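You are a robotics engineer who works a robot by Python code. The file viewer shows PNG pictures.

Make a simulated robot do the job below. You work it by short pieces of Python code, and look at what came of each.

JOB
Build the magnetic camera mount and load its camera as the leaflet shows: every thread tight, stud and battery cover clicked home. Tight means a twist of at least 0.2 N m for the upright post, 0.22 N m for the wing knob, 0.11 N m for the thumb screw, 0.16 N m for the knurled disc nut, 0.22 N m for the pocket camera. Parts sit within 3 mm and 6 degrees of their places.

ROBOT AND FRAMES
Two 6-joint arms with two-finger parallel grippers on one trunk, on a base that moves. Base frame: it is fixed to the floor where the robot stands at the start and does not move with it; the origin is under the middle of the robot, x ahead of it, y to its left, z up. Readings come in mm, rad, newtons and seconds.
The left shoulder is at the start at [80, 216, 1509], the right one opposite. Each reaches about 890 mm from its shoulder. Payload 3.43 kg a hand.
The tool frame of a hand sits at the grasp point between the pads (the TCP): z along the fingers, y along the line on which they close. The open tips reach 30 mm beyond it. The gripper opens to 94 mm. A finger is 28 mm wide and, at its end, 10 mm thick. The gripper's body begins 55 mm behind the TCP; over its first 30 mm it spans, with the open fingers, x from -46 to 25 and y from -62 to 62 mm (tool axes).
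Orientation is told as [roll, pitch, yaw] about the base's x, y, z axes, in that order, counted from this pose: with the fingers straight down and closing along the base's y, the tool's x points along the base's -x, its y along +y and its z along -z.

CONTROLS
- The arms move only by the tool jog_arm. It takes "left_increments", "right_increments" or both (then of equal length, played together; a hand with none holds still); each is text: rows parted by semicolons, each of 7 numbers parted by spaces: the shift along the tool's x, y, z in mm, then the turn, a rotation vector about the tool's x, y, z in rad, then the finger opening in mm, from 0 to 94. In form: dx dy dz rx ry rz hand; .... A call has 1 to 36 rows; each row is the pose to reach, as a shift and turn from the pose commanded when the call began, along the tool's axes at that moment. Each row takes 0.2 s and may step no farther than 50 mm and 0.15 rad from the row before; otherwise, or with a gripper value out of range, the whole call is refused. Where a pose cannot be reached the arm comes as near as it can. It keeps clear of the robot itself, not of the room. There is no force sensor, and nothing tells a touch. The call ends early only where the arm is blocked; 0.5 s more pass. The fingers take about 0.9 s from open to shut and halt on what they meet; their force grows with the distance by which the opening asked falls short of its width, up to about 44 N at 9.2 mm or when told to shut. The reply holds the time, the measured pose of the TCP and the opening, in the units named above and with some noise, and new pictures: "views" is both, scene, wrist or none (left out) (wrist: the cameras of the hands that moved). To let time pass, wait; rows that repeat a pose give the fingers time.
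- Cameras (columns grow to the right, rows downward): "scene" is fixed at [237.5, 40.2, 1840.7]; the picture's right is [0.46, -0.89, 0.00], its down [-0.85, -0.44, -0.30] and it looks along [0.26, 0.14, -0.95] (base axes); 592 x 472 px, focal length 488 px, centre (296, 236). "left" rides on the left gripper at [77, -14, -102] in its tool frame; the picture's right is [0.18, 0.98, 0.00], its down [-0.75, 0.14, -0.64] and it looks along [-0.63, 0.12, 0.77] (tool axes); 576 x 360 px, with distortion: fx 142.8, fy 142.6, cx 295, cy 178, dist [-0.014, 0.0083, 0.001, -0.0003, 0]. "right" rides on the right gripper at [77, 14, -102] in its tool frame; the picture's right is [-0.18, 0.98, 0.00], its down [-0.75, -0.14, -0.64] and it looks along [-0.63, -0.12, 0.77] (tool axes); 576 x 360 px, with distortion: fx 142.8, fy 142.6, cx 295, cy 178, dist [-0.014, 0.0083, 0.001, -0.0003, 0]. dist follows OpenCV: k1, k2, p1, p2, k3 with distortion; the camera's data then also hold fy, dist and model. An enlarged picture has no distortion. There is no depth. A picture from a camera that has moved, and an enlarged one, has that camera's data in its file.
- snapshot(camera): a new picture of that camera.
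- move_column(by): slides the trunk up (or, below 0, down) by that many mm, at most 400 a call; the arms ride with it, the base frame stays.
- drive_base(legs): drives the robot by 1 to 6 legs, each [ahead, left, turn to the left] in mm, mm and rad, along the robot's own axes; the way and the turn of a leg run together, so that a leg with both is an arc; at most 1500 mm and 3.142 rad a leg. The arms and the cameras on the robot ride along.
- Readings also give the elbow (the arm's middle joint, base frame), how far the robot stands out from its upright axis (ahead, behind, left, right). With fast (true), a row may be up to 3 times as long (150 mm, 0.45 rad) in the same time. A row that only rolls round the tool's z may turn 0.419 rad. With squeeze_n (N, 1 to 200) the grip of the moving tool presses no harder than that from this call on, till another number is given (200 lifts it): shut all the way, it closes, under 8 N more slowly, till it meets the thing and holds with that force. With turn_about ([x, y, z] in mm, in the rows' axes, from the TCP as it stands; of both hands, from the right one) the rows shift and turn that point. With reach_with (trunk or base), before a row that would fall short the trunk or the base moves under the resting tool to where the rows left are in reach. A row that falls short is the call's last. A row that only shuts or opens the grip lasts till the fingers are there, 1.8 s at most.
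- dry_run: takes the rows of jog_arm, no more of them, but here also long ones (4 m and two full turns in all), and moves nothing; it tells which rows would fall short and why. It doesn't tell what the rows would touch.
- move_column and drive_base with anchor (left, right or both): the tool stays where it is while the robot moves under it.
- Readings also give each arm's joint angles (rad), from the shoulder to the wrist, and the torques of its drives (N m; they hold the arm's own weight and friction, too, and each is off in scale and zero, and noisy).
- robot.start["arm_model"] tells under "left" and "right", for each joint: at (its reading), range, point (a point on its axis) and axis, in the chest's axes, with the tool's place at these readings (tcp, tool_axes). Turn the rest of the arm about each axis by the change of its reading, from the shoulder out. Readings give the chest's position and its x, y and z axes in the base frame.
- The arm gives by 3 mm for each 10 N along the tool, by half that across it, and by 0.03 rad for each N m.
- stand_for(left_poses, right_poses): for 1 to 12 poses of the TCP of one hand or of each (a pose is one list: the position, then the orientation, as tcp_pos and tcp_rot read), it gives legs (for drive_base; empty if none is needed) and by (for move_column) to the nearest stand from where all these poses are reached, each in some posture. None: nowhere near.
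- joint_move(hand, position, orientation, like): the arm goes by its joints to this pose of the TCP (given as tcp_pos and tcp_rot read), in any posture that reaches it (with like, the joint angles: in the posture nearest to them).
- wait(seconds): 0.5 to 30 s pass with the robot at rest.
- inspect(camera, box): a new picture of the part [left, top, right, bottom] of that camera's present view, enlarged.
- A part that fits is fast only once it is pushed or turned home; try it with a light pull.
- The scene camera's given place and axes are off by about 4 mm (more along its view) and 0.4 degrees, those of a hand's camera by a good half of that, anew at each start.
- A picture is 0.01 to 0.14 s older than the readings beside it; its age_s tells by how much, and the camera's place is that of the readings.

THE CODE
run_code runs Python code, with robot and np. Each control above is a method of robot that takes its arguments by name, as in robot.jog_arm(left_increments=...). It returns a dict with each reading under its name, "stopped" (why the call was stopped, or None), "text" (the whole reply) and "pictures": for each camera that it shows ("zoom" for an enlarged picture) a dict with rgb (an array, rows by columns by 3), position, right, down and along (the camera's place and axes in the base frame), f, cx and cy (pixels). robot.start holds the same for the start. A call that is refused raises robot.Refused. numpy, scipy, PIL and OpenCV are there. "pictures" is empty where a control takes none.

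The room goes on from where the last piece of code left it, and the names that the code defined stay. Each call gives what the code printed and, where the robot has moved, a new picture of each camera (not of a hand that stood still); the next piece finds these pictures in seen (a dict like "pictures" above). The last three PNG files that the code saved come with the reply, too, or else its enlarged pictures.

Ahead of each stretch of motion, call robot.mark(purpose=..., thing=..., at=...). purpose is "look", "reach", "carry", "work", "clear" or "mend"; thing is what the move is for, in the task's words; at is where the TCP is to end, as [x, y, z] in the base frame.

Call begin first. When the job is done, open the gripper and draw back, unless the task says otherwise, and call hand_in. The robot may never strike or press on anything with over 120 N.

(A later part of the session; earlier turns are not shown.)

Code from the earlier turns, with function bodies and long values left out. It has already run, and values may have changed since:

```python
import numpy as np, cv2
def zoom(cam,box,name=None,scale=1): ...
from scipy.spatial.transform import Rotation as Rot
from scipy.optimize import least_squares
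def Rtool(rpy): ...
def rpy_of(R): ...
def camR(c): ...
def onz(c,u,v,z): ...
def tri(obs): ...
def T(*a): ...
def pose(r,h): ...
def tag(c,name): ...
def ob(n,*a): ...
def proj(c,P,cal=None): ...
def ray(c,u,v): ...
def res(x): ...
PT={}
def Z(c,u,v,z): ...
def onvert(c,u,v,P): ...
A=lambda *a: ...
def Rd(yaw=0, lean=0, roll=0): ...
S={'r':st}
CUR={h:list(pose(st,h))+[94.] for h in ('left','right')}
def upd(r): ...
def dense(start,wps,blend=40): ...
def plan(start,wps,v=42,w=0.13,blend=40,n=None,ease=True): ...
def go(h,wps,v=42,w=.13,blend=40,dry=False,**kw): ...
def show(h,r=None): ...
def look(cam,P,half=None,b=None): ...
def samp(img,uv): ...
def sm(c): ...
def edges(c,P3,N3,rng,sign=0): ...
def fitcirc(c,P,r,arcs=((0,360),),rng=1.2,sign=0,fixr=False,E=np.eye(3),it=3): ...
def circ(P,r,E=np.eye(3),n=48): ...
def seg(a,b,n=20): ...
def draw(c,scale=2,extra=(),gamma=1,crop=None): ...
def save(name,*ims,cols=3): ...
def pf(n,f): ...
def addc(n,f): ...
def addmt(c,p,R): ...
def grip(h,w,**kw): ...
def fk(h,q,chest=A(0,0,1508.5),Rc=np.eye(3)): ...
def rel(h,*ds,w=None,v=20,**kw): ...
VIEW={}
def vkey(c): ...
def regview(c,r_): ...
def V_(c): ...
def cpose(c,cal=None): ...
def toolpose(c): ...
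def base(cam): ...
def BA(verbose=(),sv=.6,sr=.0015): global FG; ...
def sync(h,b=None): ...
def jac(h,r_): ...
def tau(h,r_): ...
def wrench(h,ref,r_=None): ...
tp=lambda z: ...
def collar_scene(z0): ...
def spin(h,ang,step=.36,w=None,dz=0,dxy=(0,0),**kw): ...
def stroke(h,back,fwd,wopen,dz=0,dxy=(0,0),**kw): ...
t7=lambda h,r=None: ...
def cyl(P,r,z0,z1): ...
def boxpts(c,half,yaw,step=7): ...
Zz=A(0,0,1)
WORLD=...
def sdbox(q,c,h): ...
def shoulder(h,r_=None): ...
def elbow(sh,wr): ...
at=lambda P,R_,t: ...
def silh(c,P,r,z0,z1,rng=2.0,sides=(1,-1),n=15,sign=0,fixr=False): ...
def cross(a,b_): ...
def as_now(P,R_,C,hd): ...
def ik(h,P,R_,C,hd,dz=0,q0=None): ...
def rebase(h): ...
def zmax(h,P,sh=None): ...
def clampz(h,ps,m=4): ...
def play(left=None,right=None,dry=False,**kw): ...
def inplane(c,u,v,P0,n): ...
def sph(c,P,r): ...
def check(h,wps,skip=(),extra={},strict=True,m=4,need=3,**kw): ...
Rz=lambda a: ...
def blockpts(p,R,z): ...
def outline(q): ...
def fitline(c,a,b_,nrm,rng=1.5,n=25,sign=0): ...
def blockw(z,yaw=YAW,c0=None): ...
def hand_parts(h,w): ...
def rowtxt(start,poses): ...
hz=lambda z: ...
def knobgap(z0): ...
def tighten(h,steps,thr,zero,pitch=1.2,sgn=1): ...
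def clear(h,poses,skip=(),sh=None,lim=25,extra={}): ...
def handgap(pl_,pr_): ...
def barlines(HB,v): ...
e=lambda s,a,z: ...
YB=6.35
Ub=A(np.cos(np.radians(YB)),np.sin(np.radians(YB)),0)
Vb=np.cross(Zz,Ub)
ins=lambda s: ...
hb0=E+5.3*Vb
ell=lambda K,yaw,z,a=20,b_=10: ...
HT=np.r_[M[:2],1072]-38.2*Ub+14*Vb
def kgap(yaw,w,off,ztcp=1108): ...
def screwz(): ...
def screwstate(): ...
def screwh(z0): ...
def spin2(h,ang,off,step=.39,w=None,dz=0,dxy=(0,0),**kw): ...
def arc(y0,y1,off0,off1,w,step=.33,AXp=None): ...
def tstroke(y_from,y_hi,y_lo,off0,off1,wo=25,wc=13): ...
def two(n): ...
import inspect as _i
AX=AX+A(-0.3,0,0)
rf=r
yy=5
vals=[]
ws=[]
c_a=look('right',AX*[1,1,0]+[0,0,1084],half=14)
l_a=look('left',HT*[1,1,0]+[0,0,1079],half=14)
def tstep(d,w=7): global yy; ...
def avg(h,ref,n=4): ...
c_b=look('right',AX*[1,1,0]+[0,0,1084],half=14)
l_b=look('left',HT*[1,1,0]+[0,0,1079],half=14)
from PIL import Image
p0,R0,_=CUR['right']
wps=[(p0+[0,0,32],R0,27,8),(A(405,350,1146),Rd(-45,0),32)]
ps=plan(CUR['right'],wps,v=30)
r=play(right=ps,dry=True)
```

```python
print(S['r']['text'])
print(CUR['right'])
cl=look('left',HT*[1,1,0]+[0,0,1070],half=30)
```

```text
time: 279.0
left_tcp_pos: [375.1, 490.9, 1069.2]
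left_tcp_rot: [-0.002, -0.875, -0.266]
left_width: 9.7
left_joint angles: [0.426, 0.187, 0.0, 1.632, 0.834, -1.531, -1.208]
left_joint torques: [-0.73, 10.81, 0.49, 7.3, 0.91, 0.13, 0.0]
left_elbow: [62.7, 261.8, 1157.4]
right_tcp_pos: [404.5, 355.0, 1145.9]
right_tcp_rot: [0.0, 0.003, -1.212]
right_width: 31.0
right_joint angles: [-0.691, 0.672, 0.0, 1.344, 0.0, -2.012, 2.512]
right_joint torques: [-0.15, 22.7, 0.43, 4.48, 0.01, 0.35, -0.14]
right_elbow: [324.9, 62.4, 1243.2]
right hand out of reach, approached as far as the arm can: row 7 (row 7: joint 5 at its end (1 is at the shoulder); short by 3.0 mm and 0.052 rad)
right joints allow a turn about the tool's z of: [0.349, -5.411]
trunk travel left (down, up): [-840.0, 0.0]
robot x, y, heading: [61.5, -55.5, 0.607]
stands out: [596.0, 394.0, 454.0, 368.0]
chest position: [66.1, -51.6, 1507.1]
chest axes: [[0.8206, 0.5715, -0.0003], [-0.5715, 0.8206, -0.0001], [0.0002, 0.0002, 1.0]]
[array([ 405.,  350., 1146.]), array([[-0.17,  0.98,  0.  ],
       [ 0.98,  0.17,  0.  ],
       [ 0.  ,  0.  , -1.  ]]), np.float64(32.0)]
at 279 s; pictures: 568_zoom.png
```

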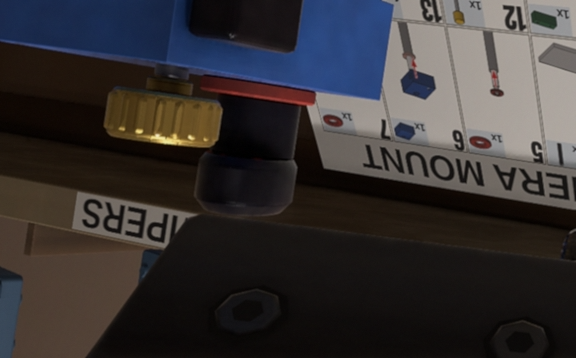

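```python
R0=np.diag([-1.,1,-1])
import types
used={}
def names(co):
    s=set(co.co_names)
    for c in co.co_consts:
        if isinstance(c,types.CodeType): s|=names(c)
    return s
for k,v in list(globals().items()):
    if isinstance(v,types.FunctionType) and v.__code__.co_filename.startswith('code'):
        for n in names(v.__code__):
            if n in globals() and not callable(globals()[n]) and not isinstance(globals()[n],types.ModuleType): used.setdefault(n,[]).append(k)
for n in used: print(n,used[n])
rebase('right');show('right');print(CUR['right'])
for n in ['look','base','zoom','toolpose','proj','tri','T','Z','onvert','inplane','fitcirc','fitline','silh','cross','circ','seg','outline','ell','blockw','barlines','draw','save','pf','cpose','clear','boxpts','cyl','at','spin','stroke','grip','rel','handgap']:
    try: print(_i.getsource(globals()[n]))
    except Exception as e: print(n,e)
print({k:np.round(v,1) for k,v in PT.items()})
```

```text
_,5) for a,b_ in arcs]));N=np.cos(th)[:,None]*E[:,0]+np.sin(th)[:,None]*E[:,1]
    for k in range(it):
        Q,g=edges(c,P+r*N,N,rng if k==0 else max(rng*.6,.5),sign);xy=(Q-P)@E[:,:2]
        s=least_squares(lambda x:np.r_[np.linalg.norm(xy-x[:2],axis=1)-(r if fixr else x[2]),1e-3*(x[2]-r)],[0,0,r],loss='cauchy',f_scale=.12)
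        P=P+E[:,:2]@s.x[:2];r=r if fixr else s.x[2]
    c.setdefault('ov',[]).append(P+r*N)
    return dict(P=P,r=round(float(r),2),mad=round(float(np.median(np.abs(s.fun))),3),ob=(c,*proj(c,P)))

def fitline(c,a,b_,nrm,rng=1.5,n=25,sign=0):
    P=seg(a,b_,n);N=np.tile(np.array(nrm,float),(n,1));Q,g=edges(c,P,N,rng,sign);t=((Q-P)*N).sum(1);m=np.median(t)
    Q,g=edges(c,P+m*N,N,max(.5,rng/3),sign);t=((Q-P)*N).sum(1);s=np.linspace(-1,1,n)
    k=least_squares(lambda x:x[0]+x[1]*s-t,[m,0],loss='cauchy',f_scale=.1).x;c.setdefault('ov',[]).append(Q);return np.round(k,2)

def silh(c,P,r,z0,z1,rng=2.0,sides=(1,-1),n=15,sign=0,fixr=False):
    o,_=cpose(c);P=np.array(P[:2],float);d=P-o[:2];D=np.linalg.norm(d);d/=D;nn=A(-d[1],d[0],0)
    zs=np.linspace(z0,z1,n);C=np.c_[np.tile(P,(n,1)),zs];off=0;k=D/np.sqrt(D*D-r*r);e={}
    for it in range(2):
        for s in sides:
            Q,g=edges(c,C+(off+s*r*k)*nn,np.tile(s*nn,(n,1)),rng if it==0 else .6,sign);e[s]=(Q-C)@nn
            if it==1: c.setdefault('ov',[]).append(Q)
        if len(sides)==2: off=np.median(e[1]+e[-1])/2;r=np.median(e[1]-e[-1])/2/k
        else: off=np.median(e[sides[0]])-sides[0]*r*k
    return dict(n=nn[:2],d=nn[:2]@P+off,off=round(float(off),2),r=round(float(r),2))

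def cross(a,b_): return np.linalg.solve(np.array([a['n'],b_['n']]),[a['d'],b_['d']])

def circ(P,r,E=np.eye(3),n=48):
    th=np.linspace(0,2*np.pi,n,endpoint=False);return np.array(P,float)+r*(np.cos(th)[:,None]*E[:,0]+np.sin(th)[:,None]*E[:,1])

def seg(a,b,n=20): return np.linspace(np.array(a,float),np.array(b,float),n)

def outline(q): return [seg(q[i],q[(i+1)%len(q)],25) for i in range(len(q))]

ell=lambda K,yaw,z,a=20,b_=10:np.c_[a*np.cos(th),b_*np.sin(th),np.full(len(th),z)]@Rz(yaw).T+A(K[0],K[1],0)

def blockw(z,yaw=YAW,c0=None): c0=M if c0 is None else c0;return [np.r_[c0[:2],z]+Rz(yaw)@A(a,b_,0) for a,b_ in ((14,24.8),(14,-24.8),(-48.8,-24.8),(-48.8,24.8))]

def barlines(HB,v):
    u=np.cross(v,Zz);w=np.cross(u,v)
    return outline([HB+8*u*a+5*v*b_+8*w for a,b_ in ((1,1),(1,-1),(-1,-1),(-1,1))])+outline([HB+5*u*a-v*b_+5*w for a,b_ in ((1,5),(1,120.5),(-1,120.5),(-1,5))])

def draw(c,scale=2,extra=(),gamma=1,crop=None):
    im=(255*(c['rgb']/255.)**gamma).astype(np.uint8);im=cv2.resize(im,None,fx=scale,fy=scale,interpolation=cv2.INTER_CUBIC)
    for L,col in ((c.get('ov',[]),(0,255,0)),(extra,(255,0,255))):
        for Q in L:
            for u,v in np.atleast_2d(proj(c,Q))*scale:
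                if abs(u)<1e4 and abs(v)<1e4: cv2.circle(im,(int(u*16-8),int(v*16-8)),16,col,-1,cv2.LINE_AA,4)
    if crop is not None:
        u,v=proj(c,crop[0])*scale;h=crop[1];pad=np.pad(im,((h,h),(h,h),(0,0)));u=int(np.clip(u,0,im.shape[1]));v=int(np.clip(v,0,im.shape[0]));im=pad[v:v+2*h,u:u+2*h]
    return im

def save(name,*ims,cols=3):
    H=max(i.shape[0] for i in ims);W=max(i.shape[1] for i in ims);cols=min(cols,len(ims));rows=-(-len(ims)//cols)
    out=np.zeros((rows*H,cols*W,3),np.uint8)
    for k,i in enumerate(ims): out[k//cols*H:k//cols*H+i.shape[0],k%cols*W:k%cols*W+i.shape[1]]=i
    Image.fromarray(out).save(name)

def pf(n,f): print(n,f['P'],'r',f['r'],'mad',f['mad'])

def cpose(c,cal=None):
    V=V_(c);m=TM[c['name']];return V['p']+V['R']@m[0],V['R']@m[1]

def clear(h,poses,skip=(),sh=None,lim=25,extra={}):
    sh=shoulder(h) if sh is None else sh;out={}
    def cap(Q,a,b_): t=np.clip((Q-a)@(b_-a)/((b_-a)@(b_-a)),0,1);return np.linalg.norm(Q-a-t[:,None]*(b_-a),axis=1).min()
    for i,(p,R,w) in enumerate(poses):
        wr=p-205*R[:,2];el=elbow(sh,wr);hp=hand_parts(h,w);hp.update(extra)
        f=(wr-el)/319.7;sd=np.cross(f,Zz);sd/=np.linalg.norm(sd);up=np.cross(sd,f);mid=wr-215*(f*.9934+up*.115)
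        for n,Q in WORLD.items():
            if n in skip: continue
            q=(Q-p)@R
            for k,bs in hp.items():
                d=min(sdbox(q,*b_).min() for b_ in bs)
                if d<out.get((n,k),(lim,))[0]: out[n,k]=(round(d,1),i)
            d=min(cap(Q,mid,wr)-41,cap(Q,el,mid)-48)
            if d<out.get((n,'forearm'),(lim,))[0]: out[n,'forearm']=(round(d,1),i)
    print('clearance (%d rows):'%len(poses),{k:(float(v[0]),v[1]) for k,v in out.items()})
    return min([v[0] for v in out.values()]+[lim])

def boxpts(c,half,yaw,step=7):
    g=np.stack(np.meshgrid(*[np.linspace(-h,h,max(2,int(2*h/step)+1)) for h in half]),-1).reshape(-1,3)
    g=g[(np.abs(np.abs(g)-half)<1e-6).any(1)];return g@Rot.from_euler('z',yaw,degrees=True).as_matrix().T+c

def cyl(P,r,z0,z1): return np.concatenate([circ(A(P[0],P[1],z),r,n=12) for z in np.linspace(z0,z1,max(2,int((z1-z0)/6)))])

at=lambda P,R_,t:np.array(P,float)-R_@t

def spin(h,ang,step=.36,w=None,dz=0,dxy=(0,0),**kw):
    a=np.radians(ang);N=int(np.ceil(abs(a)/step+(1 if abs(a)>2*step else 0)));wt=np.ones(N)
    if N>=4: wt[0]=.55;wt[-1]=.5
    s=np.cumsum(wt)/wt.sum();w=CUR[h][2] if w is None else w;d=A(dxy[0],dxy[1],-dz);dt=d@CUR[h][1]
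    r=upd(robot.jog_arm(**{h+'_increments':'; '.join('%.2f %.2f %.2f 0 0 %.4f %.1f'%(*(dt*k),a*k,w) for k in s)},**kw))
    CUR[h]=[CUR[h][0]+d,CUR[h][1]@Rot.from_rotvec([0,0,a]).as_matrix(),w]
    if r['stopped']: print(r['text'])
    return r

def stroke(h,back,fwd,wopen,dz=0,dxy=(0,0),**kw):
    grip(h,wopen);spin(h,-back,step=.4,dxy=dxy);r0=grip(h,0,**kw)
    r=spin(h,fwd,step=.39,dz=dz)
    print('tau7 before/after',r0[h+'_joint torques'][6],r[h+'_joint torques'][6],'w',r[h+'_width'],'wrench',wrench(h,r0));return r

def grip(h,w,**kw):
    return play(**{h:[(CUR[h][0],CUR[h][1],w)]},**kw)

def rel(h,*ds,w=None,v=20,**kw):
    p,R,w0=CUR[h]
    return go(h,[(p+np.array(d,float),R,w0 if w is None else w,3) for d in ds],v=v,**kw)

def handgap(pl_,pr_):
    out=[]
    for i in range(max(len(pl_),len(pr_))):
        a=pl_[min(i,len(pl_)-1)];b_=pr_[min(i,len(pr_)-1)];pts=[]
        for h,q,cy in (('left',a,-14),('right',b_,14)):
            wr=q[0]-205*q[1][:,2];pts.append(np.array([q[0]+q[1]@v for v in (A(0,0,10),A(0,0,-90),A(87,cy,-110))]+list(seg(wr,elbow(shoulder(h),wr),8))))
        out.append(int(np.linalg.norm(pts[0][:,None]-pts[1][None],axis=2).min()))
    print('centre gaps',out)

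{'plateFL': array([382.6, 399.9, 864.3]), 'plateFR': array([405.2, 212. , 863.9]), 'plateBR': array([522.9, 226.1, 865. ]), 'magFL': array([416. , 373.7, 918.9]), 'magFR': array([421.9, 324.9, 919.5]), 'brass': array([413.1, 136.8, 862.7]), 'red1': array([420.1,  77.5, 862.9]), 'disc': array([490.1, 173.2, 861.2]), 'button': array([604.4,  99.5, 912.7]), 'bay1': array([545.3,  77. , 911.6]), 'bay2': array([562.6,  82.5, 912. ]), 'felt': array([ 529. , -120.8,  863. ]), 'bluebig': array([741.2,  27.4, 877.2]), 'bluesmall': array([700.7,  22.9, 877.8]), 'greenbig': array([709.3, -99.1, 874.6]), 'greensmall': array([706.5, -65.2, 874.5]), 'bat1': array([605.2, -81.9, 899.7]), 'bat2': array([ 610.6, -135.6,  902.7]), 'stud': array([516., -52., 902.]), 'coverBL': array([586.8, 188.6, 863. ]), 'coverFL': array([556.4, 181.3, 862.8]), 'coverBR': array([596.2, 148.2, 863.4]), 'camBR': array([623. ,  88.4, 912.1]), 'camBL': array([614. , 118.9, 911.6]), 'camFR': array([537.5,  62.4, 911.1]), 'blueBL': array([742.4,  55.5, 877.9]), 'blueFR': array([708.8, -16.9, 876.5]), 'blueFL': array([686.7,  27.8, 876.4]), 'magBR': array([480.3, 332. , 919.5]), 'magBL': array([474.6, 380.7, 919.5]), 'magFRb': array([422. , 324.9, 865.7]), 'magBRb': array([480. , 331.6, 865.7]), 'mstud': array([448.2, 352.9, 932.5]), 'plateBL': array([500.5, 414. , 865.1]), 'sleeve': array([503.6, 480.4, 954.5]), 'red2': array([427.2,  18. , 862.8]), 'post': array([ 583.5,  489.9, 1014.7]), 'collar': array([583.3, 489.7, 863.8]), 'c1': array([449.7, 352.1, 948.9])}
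at 279 s; pictures: none, as the robot has not moved
```

```python
print(list(used.keys()))
show('right');print(CUR['right'])
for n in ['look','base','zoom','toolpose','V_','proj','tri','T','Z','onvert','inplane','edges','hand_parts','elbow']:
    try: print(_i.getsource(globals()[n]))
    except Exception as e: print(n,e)
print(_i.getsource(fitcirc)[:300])
```

```text
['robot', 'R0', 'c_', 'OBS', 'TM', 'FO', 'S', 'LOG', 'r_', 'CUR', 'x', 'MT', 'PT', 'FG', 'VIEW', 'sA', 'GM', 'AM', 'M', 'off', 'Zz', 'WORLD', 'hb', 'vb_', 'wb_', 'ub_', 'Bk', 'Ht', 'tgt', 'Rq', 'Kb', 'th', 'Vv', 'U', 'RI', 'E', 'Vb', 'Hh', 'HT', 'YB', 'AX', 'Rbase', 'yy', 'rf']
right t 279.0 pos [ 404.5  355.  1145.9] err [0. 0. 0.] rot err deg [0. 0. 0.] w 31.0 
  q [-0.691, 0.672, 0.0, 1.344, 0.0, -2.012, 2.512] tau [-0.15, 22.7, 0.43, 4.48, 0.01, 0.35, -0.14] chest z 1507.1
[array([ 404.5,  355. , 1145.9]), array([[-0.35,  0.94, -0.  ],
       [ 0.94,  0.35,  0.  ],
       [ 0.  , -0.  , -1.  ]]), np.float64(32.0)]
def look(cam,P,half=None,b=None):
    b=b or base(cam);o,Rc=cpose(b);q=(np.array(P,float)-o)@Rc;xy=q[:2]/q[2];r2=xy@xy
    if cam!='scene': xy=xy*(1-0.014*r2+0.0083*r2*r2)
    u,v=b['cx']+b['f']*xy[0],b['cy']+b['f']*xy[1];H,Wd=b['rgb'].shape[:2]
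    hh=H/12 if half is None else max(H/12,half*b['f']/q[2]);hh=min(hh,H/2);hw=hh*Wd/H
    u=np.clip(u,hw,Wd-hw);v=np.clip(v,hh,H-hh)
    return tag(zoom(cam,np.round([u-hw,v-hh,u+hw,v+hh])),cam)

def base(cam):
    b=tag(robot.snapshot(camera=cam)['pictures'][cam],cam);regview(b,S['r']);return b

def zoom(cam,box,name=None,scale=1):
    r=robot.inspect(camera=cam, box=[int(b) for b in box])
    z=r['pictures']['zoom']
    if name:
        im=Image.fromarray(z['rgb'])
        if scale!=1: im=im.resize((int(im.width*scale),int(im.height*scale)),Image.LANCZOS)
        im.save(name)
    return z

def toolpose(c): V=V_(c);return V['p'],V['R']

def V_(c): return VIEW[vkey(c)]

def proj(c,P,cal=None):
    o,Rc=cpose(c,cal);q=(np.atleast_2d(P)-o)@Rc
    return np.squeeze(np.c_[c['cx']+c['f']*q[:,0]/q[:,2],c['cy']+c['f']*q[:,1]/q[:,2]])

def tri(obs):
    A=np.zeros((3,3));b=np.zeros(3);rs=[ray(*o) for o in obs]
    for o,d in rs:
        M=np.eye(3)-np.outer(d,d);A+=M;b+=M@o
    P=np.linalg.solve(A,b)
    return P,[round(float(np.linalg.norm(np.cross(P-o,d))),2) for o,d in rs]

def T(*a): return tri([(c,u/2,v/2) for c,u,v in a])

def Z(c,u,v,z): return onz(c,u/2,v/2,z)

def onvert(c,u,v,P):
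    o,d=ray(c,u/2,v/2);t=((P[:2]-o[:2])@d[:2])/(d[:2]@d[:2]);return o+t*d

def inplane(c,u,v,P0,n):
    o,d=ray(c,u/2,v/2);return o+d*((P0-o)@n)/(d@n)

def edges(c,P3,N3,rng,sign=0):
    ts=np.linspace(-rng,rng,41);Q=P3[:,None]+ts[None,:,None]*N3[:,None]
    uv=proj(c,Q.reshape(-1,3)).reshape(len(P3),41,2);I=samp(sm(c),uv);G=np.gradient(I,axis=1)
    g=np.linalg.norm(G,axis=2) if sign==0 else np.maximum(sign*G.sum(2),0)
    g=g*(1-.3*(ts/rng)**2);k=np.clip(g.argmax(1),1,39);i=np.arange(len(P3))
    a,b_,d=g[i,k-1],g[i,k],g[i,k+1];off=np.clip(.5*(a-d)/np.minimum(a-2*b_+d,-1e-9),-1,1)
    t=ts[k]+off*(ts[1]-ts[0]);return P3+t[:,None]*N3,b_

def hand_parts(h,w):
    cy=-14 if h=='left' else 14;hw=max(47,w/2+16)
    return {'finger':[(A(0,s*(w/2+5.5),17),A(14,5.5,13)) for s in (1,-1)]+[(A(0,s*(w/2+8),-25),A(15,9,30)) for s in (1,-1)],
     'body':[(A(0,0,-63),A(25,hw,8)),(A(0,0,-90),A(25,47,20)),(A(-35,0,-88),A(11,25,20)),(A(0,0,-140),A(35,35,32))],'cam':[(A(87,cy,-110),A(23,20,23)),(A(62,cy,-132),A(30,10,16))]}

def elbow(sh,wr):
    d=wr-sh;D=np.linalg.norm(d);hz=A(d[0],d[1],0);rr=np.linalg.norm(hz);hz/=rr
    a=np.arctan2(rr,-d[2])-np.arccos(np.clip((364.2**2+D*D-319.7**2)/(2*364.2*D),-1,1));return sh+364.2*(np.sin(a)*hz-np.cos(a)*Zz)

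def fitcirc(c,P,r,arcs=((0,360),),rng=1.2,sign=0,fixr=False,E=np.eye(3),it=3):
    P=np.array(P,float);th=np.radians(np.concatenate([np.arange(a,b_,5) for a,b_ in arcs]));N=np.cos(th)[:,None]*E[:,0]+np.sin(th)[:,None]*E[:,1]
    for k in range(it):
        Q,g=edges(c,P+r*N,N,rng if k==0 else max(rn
at 279 s; pictures: none, as the robot has not moved
```

```python
cl=look('left',HT*[1,1,0]+[0,0,1060],half=40)
print(toolpose(cl))
br=base('right');cr=look('right',A(415,310,1060),half=70,b=br)
cs=look('scene',A(707.5,-82,870),half=30)
save('a.png',draw(cl,1,outline(blockw(1072,YB))),draw(cr,1,outline(blockw(1072,YB))+barlines(hb0,Vb)),draw(cs,1))
```

```text
(array([ 375.15,  490.87, 1068.88]), array([[-0.51,  0.44,  0.74],
       [ 0.45,  0.87, -0.2 ],
       [-0.73,  0.23, -0.64]]))
at 279 s; pictures: a.png
```

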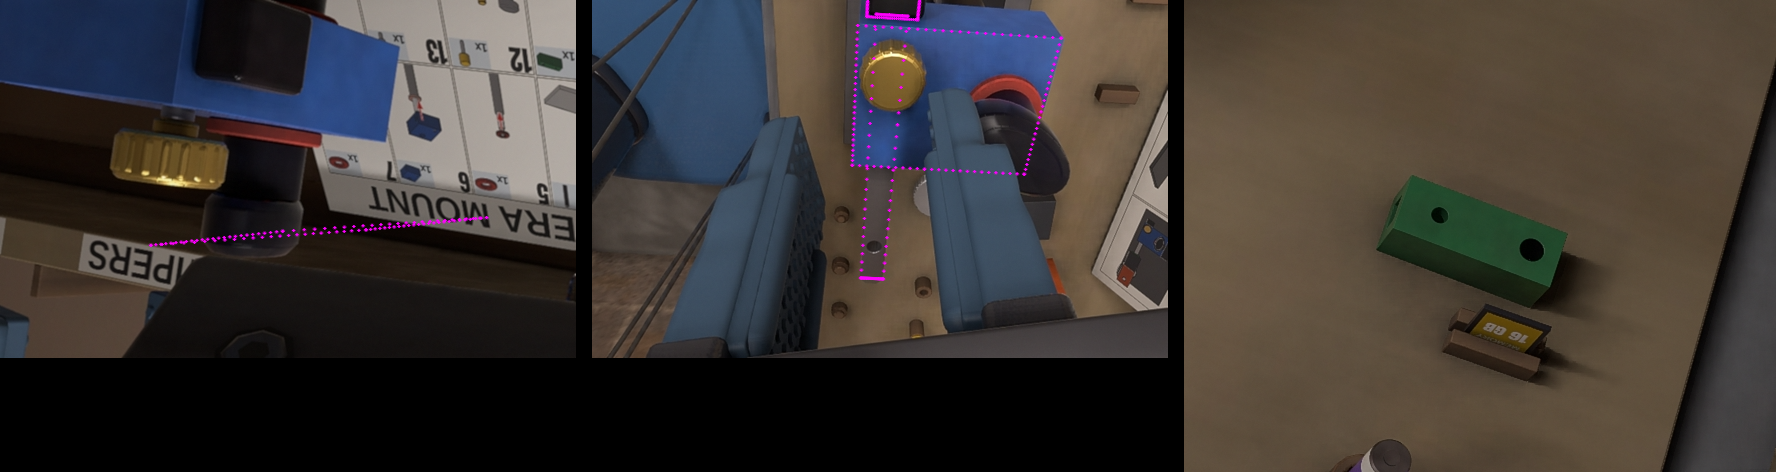

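```python
VIEW.pop(vkey(cl))
save('a.png',draw(cs,2))
g=[Z(cs,456,352,874.5),Z(cs,765,467,874.5),Z(cs,735,573,874.5),Z(cs,420,452,874.5)]
print(np.array(g))
print(fitcirc(cs,Z(cs,511,430,874.5),3,rng=1.5)['P'],fitcirc(cs,Z(cs,696,499,874.5),4.2,rng=1.5)['P'])
print(shoulder('right'),shoulder('left'))
```

```text
[[ 715.52  -50.89  874.5 ]
 [ 720.79 -107.8   874.5 ]
 [ 699.81 -110.56  874.5 ]
 [ 695.    -52.61  874.5 ]]
[706.3  -65.41 874.5 ] [709.29 -99.25 874.5 ]
[ 254.64 -183.03 1507.1 ] [   8.2   170.81 1507.05]
at 279 s; pictures: a.png
```

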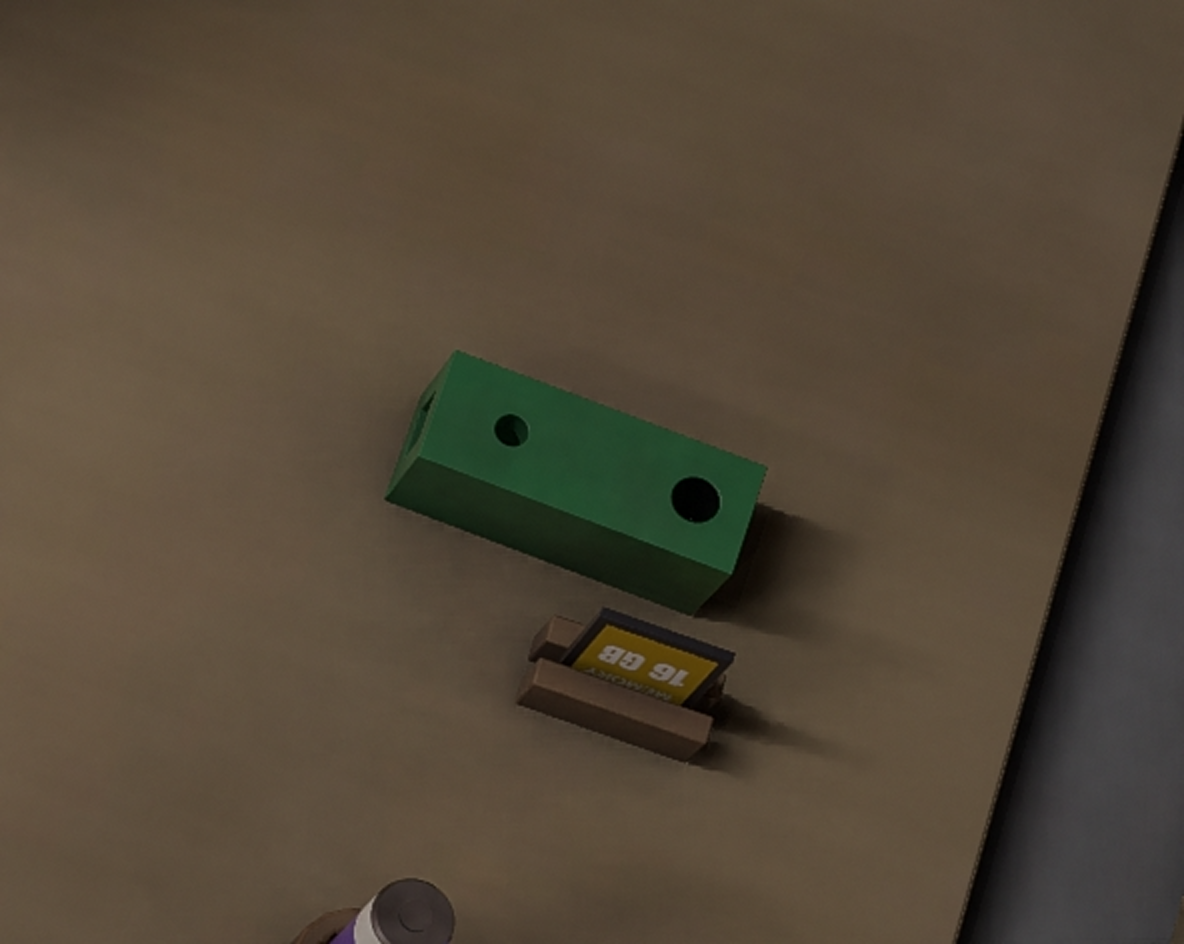

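```python
robot.mark(purpose='reach',thing='green block',at=[707,-72,884])
hd=S['r']['robot x, y, heading'][2];dx,dy=-7,-140
leg=[dx*np.cos(hd)+dy*np.sin(hd),-dx*np.sin(hd)+dy*np.cos(hd),0];print(leg)
r=upd(robot.drive_base(legs=[leg],anchor='left'));print(r['text'])
rebase('left');rebase('right');print(shoulder('right'),zmax('right',A(422,243,0)))
```

```text
[np.float64(-85.60637236136306), np.float64(-110.99796850000298), 0]
time: 282.6
left_tcp_pos: [374.7, 490.4, 1068.3]
left_tcp_rot: [-0.002, -0.875, -0.266]
left_width: 9.7
left_joint angles: [0.546, 0.579, 0.0, 1.031, 0.867, -1.484, -1.443]
left_joint torques: [-0.74, 16.67, 0.47, 7.23, 0.93, -0.07, 0.02]
left_elbow: [96.0, 239.4, 1225.0]
right_tcp_pos: [397.3, 215.5, 1144.5]
right_tcp_rot: [0.002, 0.002, -1.208]
right_width: 31.0
right_joint angles: [-0.691, 0.672, 0.0, 1.344, 0.0, -2.011, 2.51]
right_joint torques: [0.27, 22.85, 0.18, 4.46, -0.05, 0.33, -0.13]
right_elbow: [316.5, -75.3, 1246.3]
trunk travel left (down, up): [-839.0, 1.0]
robot x, y, heading: [56.7, -193.2, 0.612]
stands out: [682.0, 373.0, 567.0, 383.0]
chest position: [59.0, -190.9, 1507.7]
chest axes: [[0.8201, 0.5722, -0.0006], [-0.5722, 0.8201, -0.0005], [0.0002, 0.0008, 1.0]]
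[ 247.65 -322.17 1507.76] 1180.6941243354909
at 283 s; pictures: scene, right
```

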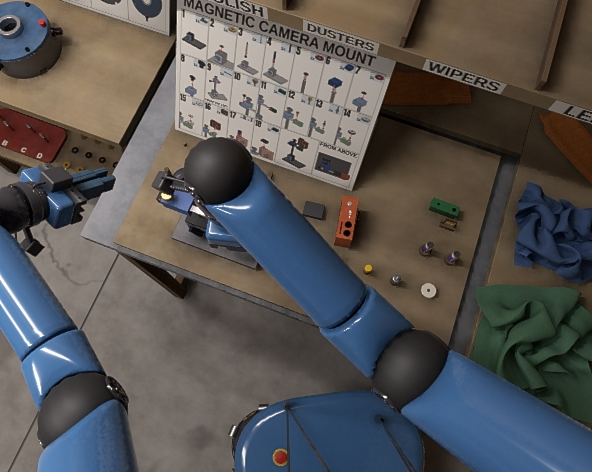

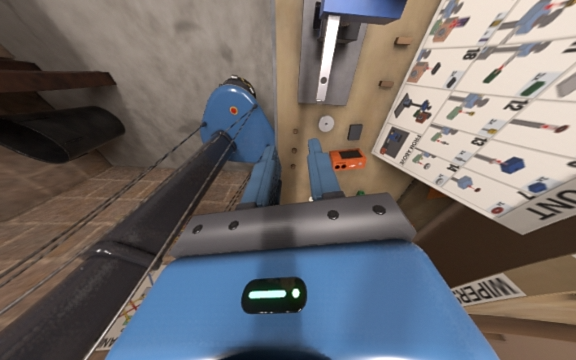

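```python
br=base('right');cr=look('right',A(418,280,1061),half=45,b=br);cr2=look('right',A(420,262,1061),half=10,b=br)
bl=base('left');cl=look('left',A(418,275,1057),half=30,b=bl)
print(hb0,Vb,Ub)
ztop=1061.5
for a,b in ((60,90),(90,118)):
    e=[fitline(cr,np.r_[hb0[:2],ztop]-a*Vb+s*5*Ub,np.r_[hb0[:2],ztop]-b*Vb+s*5*Ub,Ub,rng=2.5) for s in (1,-1)]
    print(a,b,e,(e[0]+e[1])/2)
f=fitcirc(cr2,np.r_[hb0[:2],ztop]-101.8*Vb,3,rng=1.8);pf('hole',f);print((f['P']-hb0)@Vb,(f['P']-hb0)@Ub)
save('a.png',draw(cr,1.5,barlines(hb0,Vb)),draw(cr2,1.5),draw(cl,1.5,barlines(hb0,Vb)),cols=2)
```

```text
[ 407.05  378.63 1056.3 ] [-0.11  0.99  0.  ] [0.99 0.11 0.  ]
60 90 [array([ 0.22, -0.04]), array([ 0.38, -0.01])] [ 0.3  -0.03]
90 118 [array([ 0.06, -0.03]), array([ 0.29, -0.02])] [ 0.17 -0.03]
hole [ 418.28  279.12 1061.5 ] r 3.45 mad 0.039
-100.13655481408044 0.15553334352729728
at 283 s; pictures: a.png
```

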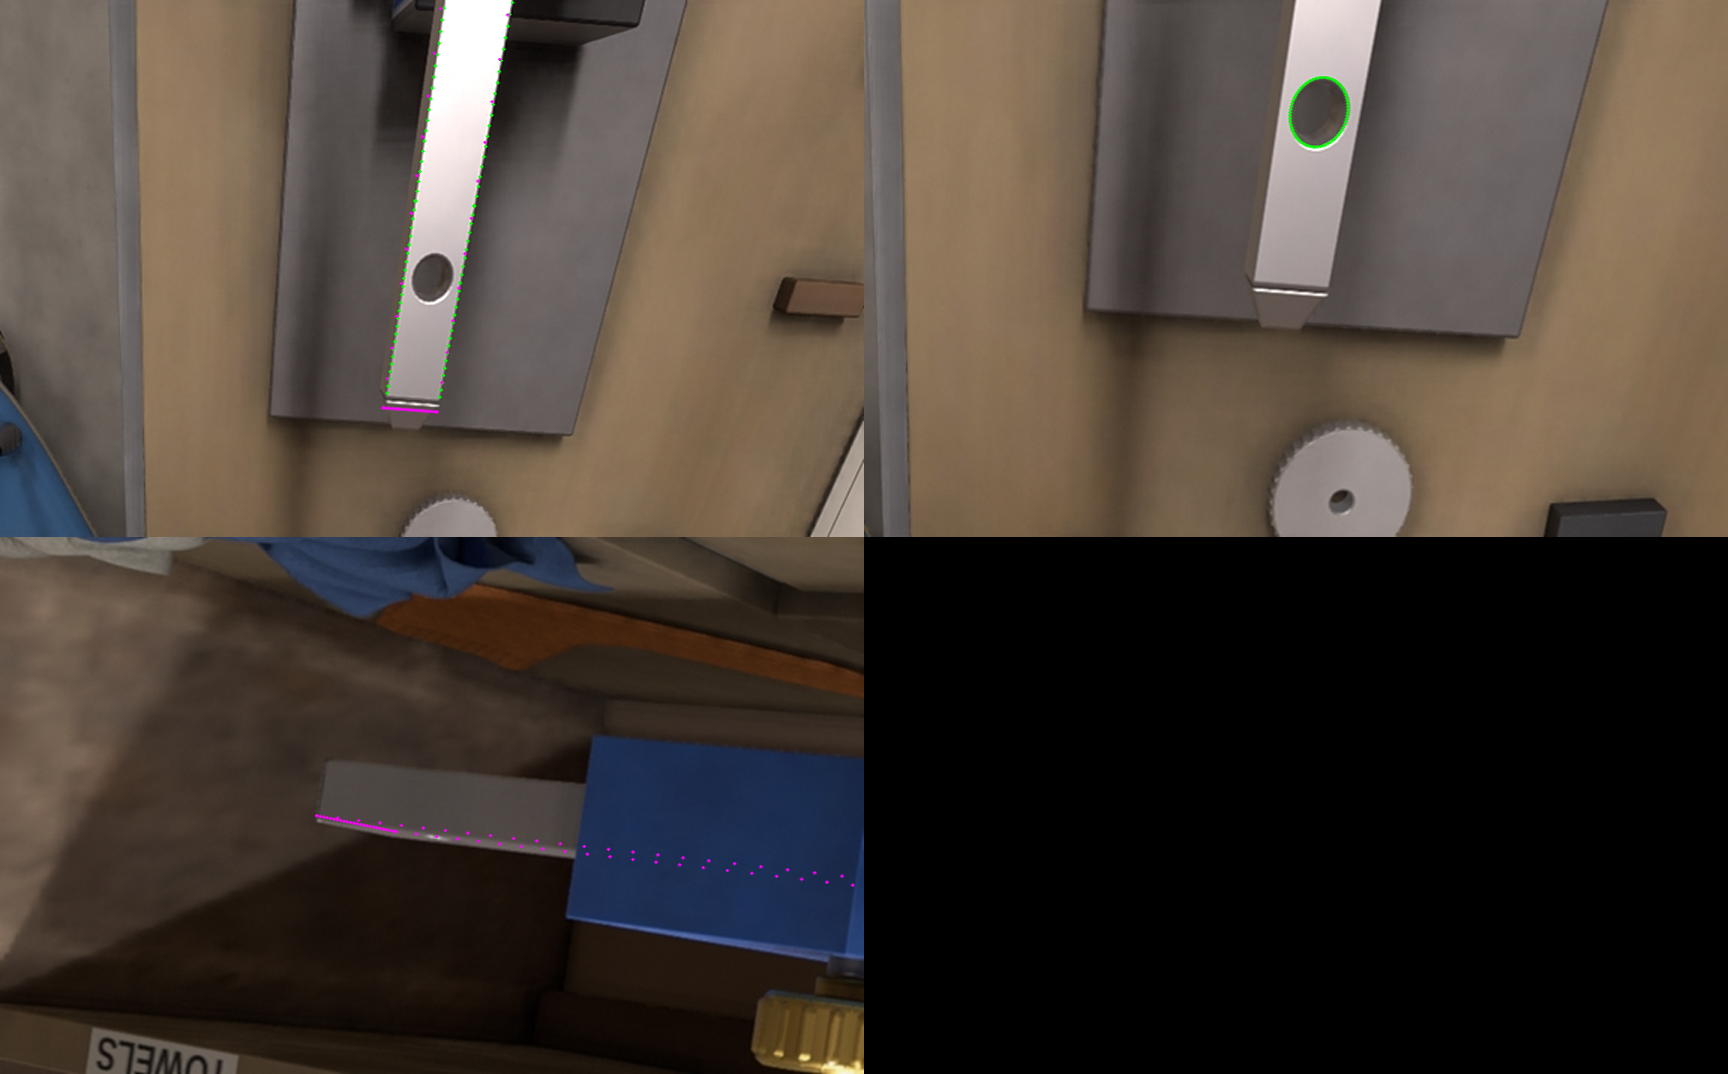

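```python
print([Z(cs,*uv,863) for uv in ((551,617),(537,660),(712,718))],Z(cs,604,609,889),Z(cs,735,654,889))
GY=5.05;gs=A(706.3,-65.4,874.5);vg=Rz(GY)@A(0,1,0);ug=Rz(GY)@A(1,0,0)
Rg=Rd(GY-90,0);Pg=np.r_[(gs-3.5*vg)[:2],886.]
WORLD['bar']=boxpts(hb0-60*Vb,A(5,66,5),YB)
wps=[(A(560,60,1030),Rd(-78,0),32,80),(Pg+[0,0,75],Rg,32,40),(Pg+[0,0,35],Rg,32)]
ps=check('right',wps,skip=('green',))
clear('right',[(Pg,Rg,30)],skip=('green',))
```

```text
[array([682.43, -86.47, 863.  ]), array([673.81, -87.37, 863.  ]), array([ 678.17, -118.92,  863.  ])] [676.15 -90.75 889.  ] [ 679.04 -113.91  889.  ]
clearance (63 rows): {('card', 'finger'): (2.0, 62)}
every row is in reach
Traceback (most recent call last):
  File "code119", line 6, in <module>
    ps=check('right',wps,skip=('green',))
  File "code54", line 23, in check
    if strict and d<need: raise RuntimeError('too close')
                          ^^^^^^^^^^^^^^^^^^^^^^^^^^^^^^^
RuntimeError: too close
at 283 s; pictures: scene
```

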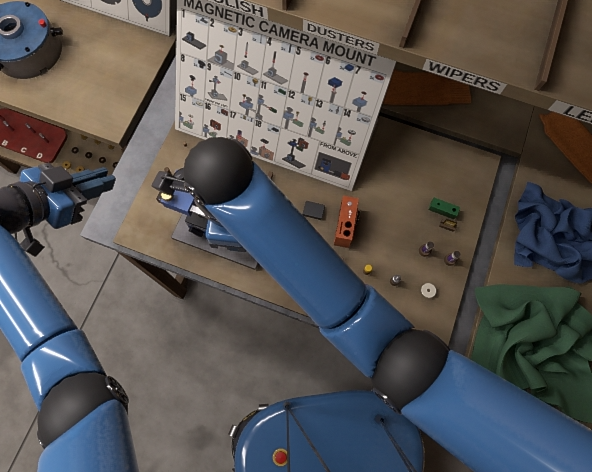

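```python
WORLD['card']=boxpts(A(677.6,-102.3,873),A(1.2,12,16),7,step=4);WORLD['cardholder']=boxpts(A(678.5,-102.8,857),A(7,16,6),7,step=4)
ps=check('right',wps,skip=('green',))
clear('right',[(Pg,Rg,30)],skip=('green',))
r=play(right=ps);show('right')
br=base('right');cr=look('right',gs-8*vg,half=30,b=br)
def greenw(g0,yaw,z=0,L=58,W=21.5,s=13.5): return [g0+Rz(yaw)@A(a,b_,z) for a,b_ in ((W/2,s),(W/2,s-L),(-W/2,s-L),(-W/2,s))]
save('a.png',draw(cr,2,outline(greenw(gs,GY))+[circ(gs,3.3)]))
```

```text
clearance (63 rows): {('card', 'finger'): (6.5, 62)}
every row is in reach
clearance (1 rows): {('card', 'finger'): (3.7, 0), ('cardholder', 'finger'): (1.1, 0)}
right t 286.0 pos [706.7 -70.3 922.1] err [ 0.09 -1.41  1.1 ] rot err deg [ 0.23 -0.04  0.04] w 31.0 
  q [0.105, 0.531, 0.0, 0.878, 0.0, -1.405, 1.986] tau [0.17, 20.38, 0.38, 4.27, -0.03, 0.38, -0.1] chest z 1507.9
at 286 s; pictures: scene, right, a.png
```

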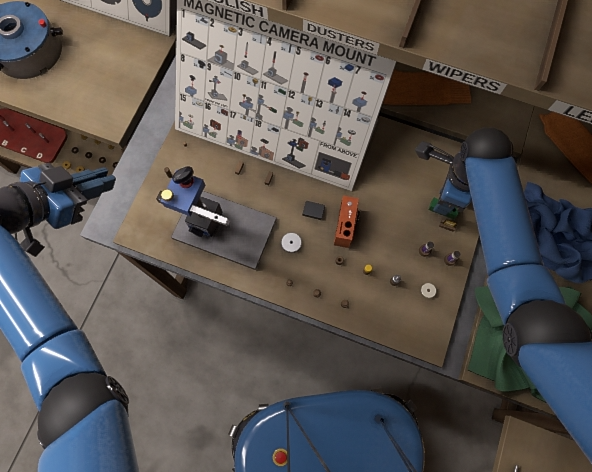

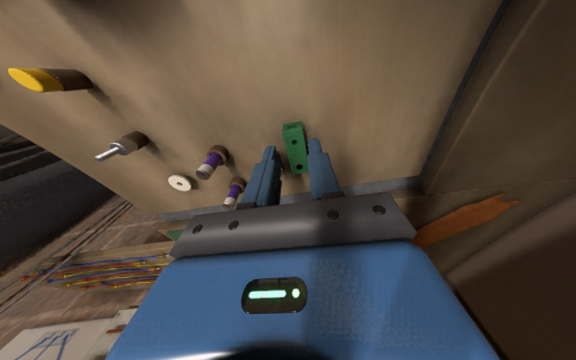

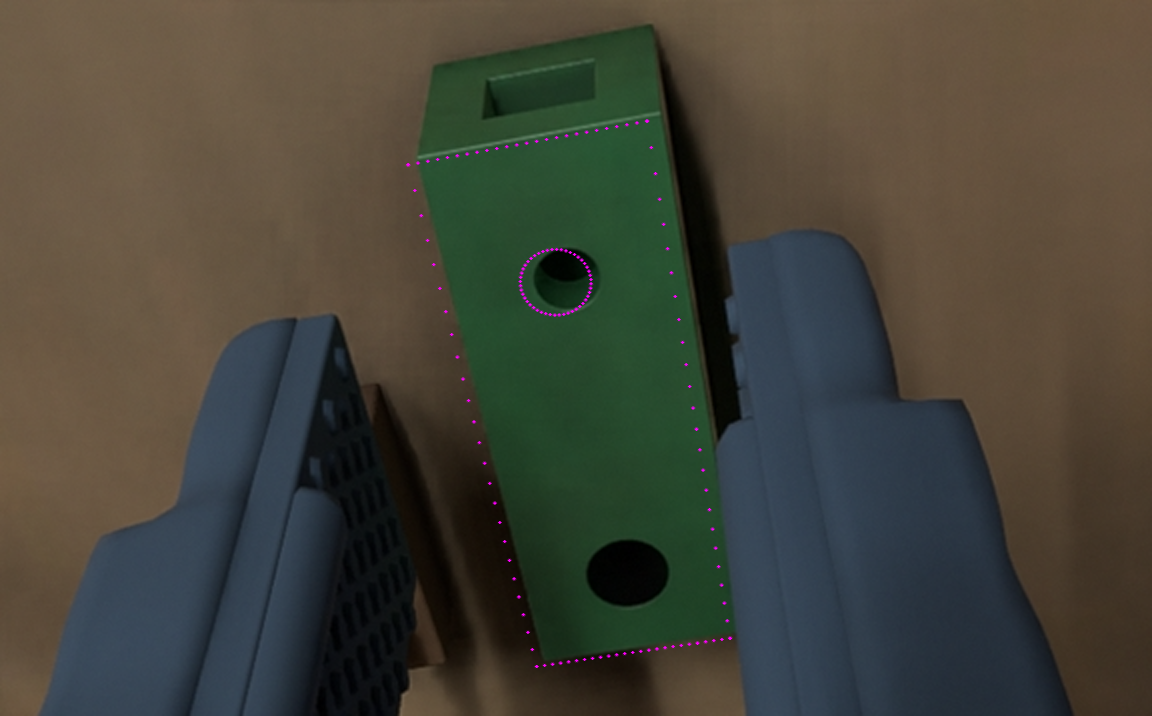

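```python
cr['ov']=[]
f1=fitcirc(cr,gs+[1,.3,0],3.2,rng=1.2);f2=fitcirc(cr,gs-34*vg+[1,.3,0],4.6,rng=1.2);pf('small',f1);pf('big',f2)
q=greenw(f1['P'],GY)
print('back',fitline(cr,q[0]-2*vg,q[1]+12*vg,ug),'front',fitline(cr,q[3]-2*vg,q[2]+2*vg,ug),'end',fitline(cr,q[0]-2*ug,q[3]+2*ug,vg),'far',fitline(cr,q[1]-2*ug,q[2]+2*ug,vg))
P0=q[0]
for uv in ((418,156),(660,113),(434,65),(652,24),(483,119),(595,99),(486,81),(594,59)):
    X=inplane(cr,*uv,P0,vg)-f1['P'];print(uv,round(X@ug,2),round(X[2],2))
d=f1['P']-f2['P'];print(np.degrees(np.arctan2(d[1],d[0]))-90,np.linalg.norm(d))
bs=base('scene');s1=look('scene',A(418,290,1061),b=bs);s2=look('scene',A(512,-22,890),b=bs);s3=look('scene',A(575,91,900),b=bs,half=60)
save('a.png',draw(cr,1),draw(s1,1,barlines(hb0,Vb)+[circ(np.r_[hb0[:2],1061.5]-101.8*Vb,3.5)]),draw(s2,1),draw(s3,1),cols=2)
```

```text
small [707.4  -65.16 874.5 ] r 3.02 mad 0.042
big [710.48 -99.12 874.5 ] r 4.27 mad 0.02
back [ 0.76 -0.02] front [-0.25 -0.01] end [ 0.53 -0.01] far [ 0.41 -0.04]
(418, 156) -11.04 -1.28
(660, 113) 10.83 -0.96
(434, 65) -11.08 -24.5
(652, 24) 10.96 -24.4
(483, 119) -5.34 -7.35
(595, 99) 5.1 -7.17
(486, 81) -5.46 -17.16
(594, 59) 5.1 -17.62
5.168792915703392 34.09991070533337
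at 286 s; pictures: a.png
```

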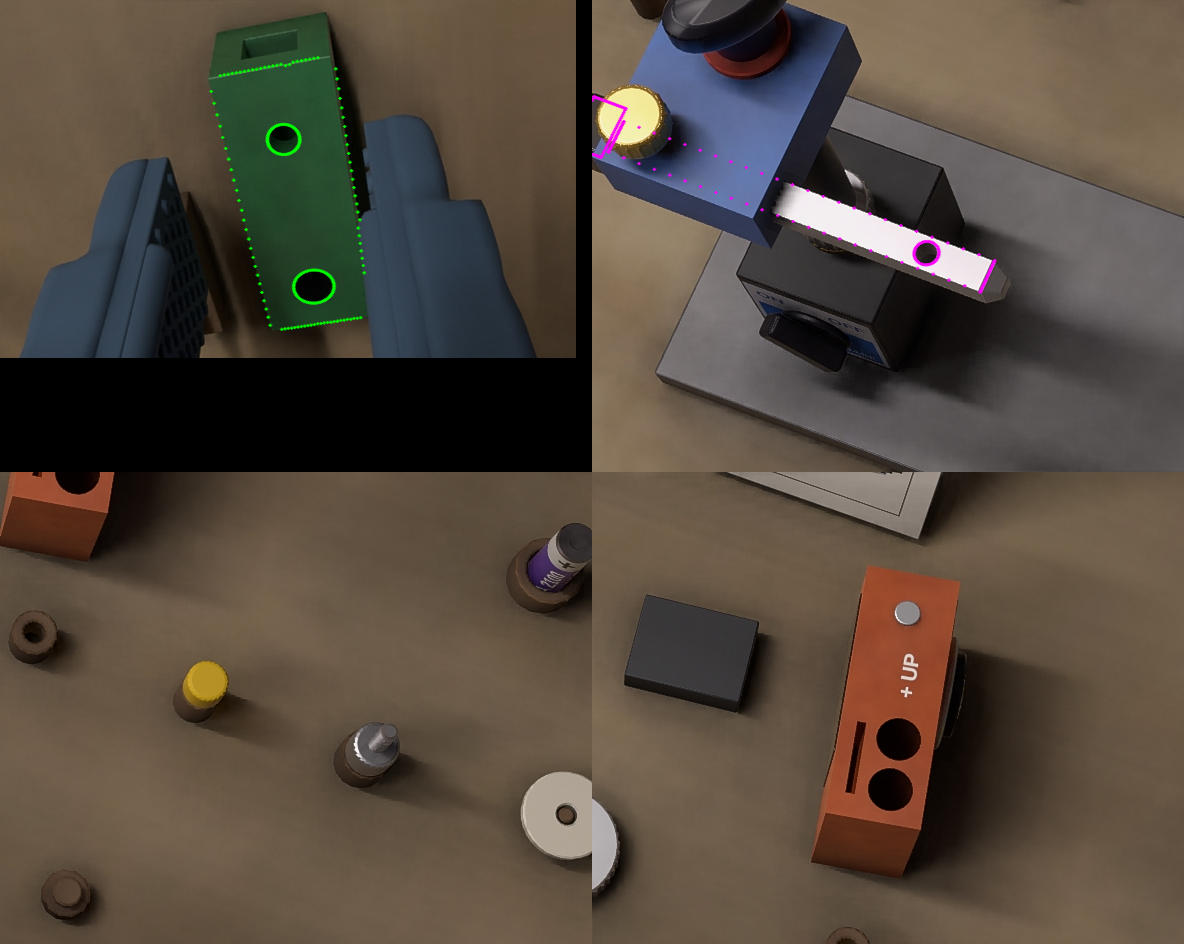

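```python
gs=f1['P'].copy();GY=5.15;vg=Rz(GY)@A(0,1,0);ug=Rz(GY)@A(1,0,0);Rg=Rd(GY-90,0)
Pg=np.r_[(gs-2.5*vg+.2*ug)[:2],885.5]
robot.mark(purpose='reach',thing='green block',at=list(np.round(Pg,1)))
r=go('right',[(Pg+[0,0,20],Rg,29,8),(Pg,Rg,29)],v=18);show('right');rfree=r
r=grip('right',0);show('right');print(wrench('right',rfree))
br=base('right');cr=look('right',gs,half=30,b=br)
save('a.png',draw(cr,2,outline(greenw(gs,GY,W=22,s=14))))
```

```text
right t 287.2 pos [707.  -68.8 886.2] err [-0.83 -1.16  0.7 ] rot err deg [-0.01  0.06 -0.01] w 29.3 
  q [0.103, 0.614, 0.0, 0.611, 0.0, -1.227, 1.988] tau [0.34, 20.48, -0.05, 4.44, 0.01, 0.15, -0.15] chest z 1507.9
right t 287.8 pos [707.  -68.8 886. ] err [-0.83 -1.16  0.5 ] rot err deg [-0.01  0.06 -0.01] w 21.2 
  q [0.103, 0.618, 0.0, 0.604, 0.0, -1.223, 1.988] tau [0.21, 20.81, 0.31, 4.61, 0.08, 0.38, -0.21] chest z 1507.9
[ 0.95  0.69 -0.75  0.05  0.04  0.06]
at 288 s; pictures: scene, right, a.png
```

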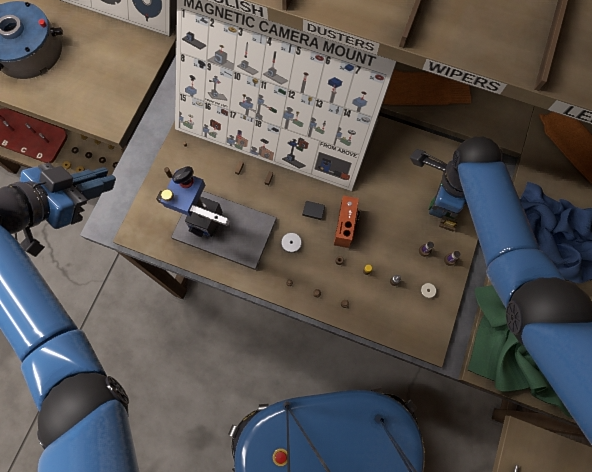

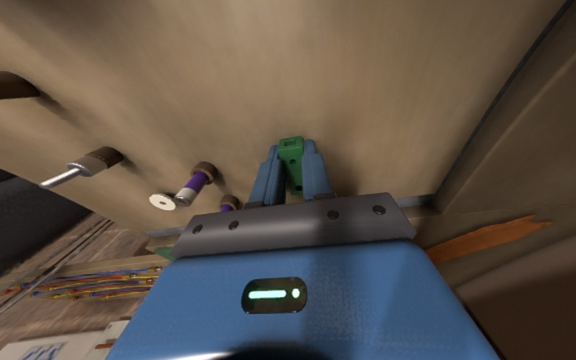

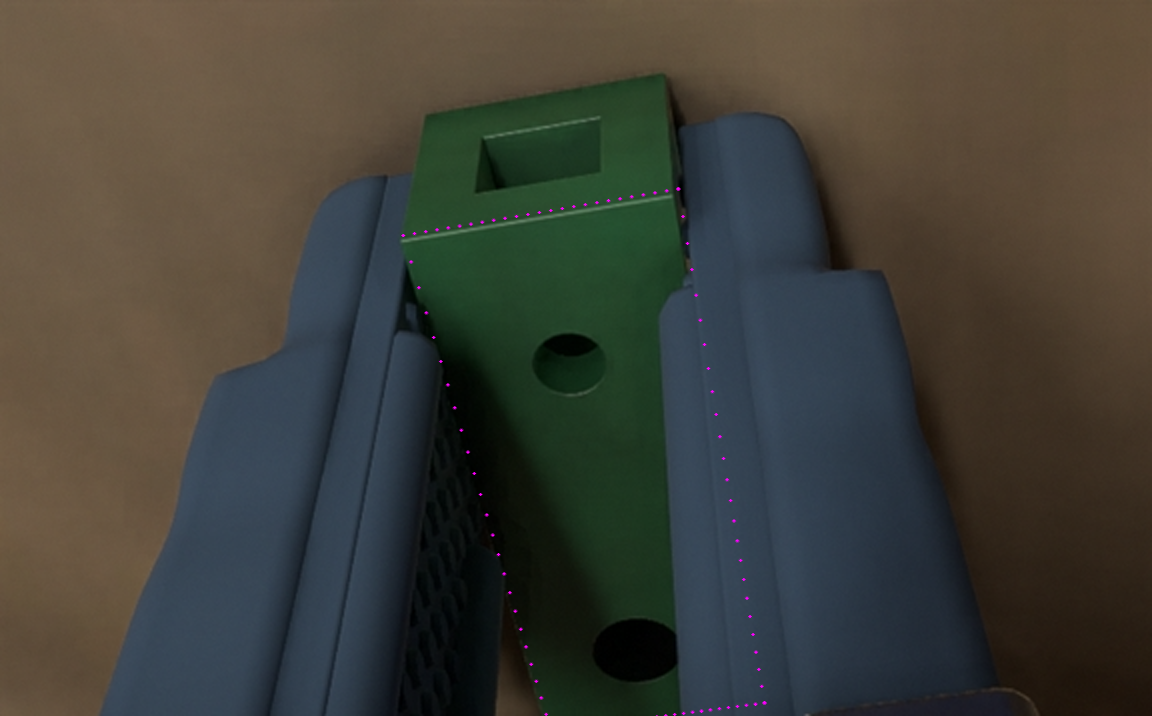

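```python
def pnp(c,pts,uv,P,R_,wr=.0,scale=2):
    pts=np.array(pts,float);uv=np.array(uv,float)/scale
    f=lambda x:np.r_[(proj(c,P+x[:3]+pts@(Rot.from_rotvec(x[3:]).as_matrix()@R_).T)-uv).ravel(),wr*x[3:]]
    s=least_squares(f,np.zeros(6));return P+s.x[:3],Rot.from_rotvec(s.x[3:]).as_matrix()@R_,np.round(np.degrees(s.x[3:]),2),round(float(np.std(s.fun)),2)
pts=[(-11,0,11),(11,0,11),(-11,0,-11),(11,0,-11),(-5.25,0,5.25),(5.25,0,5.25),(-5.25,0,-5.25),(5.25,0,-5.25),(0,-14,11),(0,-48,11)]
uv=[(402,240),(671,196),(427,115),(664,73),(476,192),(601,171),(484,138),(601,117),(569,364),(636,650)]
So=gs+14*vg-[0,0,11]
P_,R_g,dr,e=pnp(cr,pts,uv,So,Rz(GY));print(P_-So,dr,e)
P_,R_g,dr,e=pnp(cr,pts,uv,So,Rz(GY),wr=300);print(P_-So,dr,e)
tp,tR=toolpose(cr);print('socket in tool',(P_-tp)@tR,(So-tp)@tR, tR.T@R_g)
bl=base('left');cl=look('left',A(418,275,1057),half=20,b=bl)
h0=np.r_[hb0[:2],1057.]
print('bottom front edge',fitline(cl,h0-70*Vb-5*Ub-5*Zz,h0-118*Vb-5*Ub-5*Zz,Zz,rng=2),'top back edge',fitline(cl,h0-70*Vb+5*Ub+5*Zz,h0-118*Vb+5*Ub+5*Zz,Zz,rng=2))
save('a.png',draw(cl,2))
```

```text
[-0.33 -0.59 -0.45] [ 0.21 -0.66 -0.02] 0.74
[-0.35 -0.62 -0.52] [ 0.05 -0.15 -0.08] 0.83
socket in tool [17.02 -0.06 22.55] [17.61  0.34 22.03] [[-0.    1.   -0.  ]
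 [ 1.    0.   -0.01]
 [-0.01 -0.   -1.  ]]
bottom front edge [-0.72 -0.02] top back edge [-0.64  0.02]
at 288 s; pictures: a.png
```

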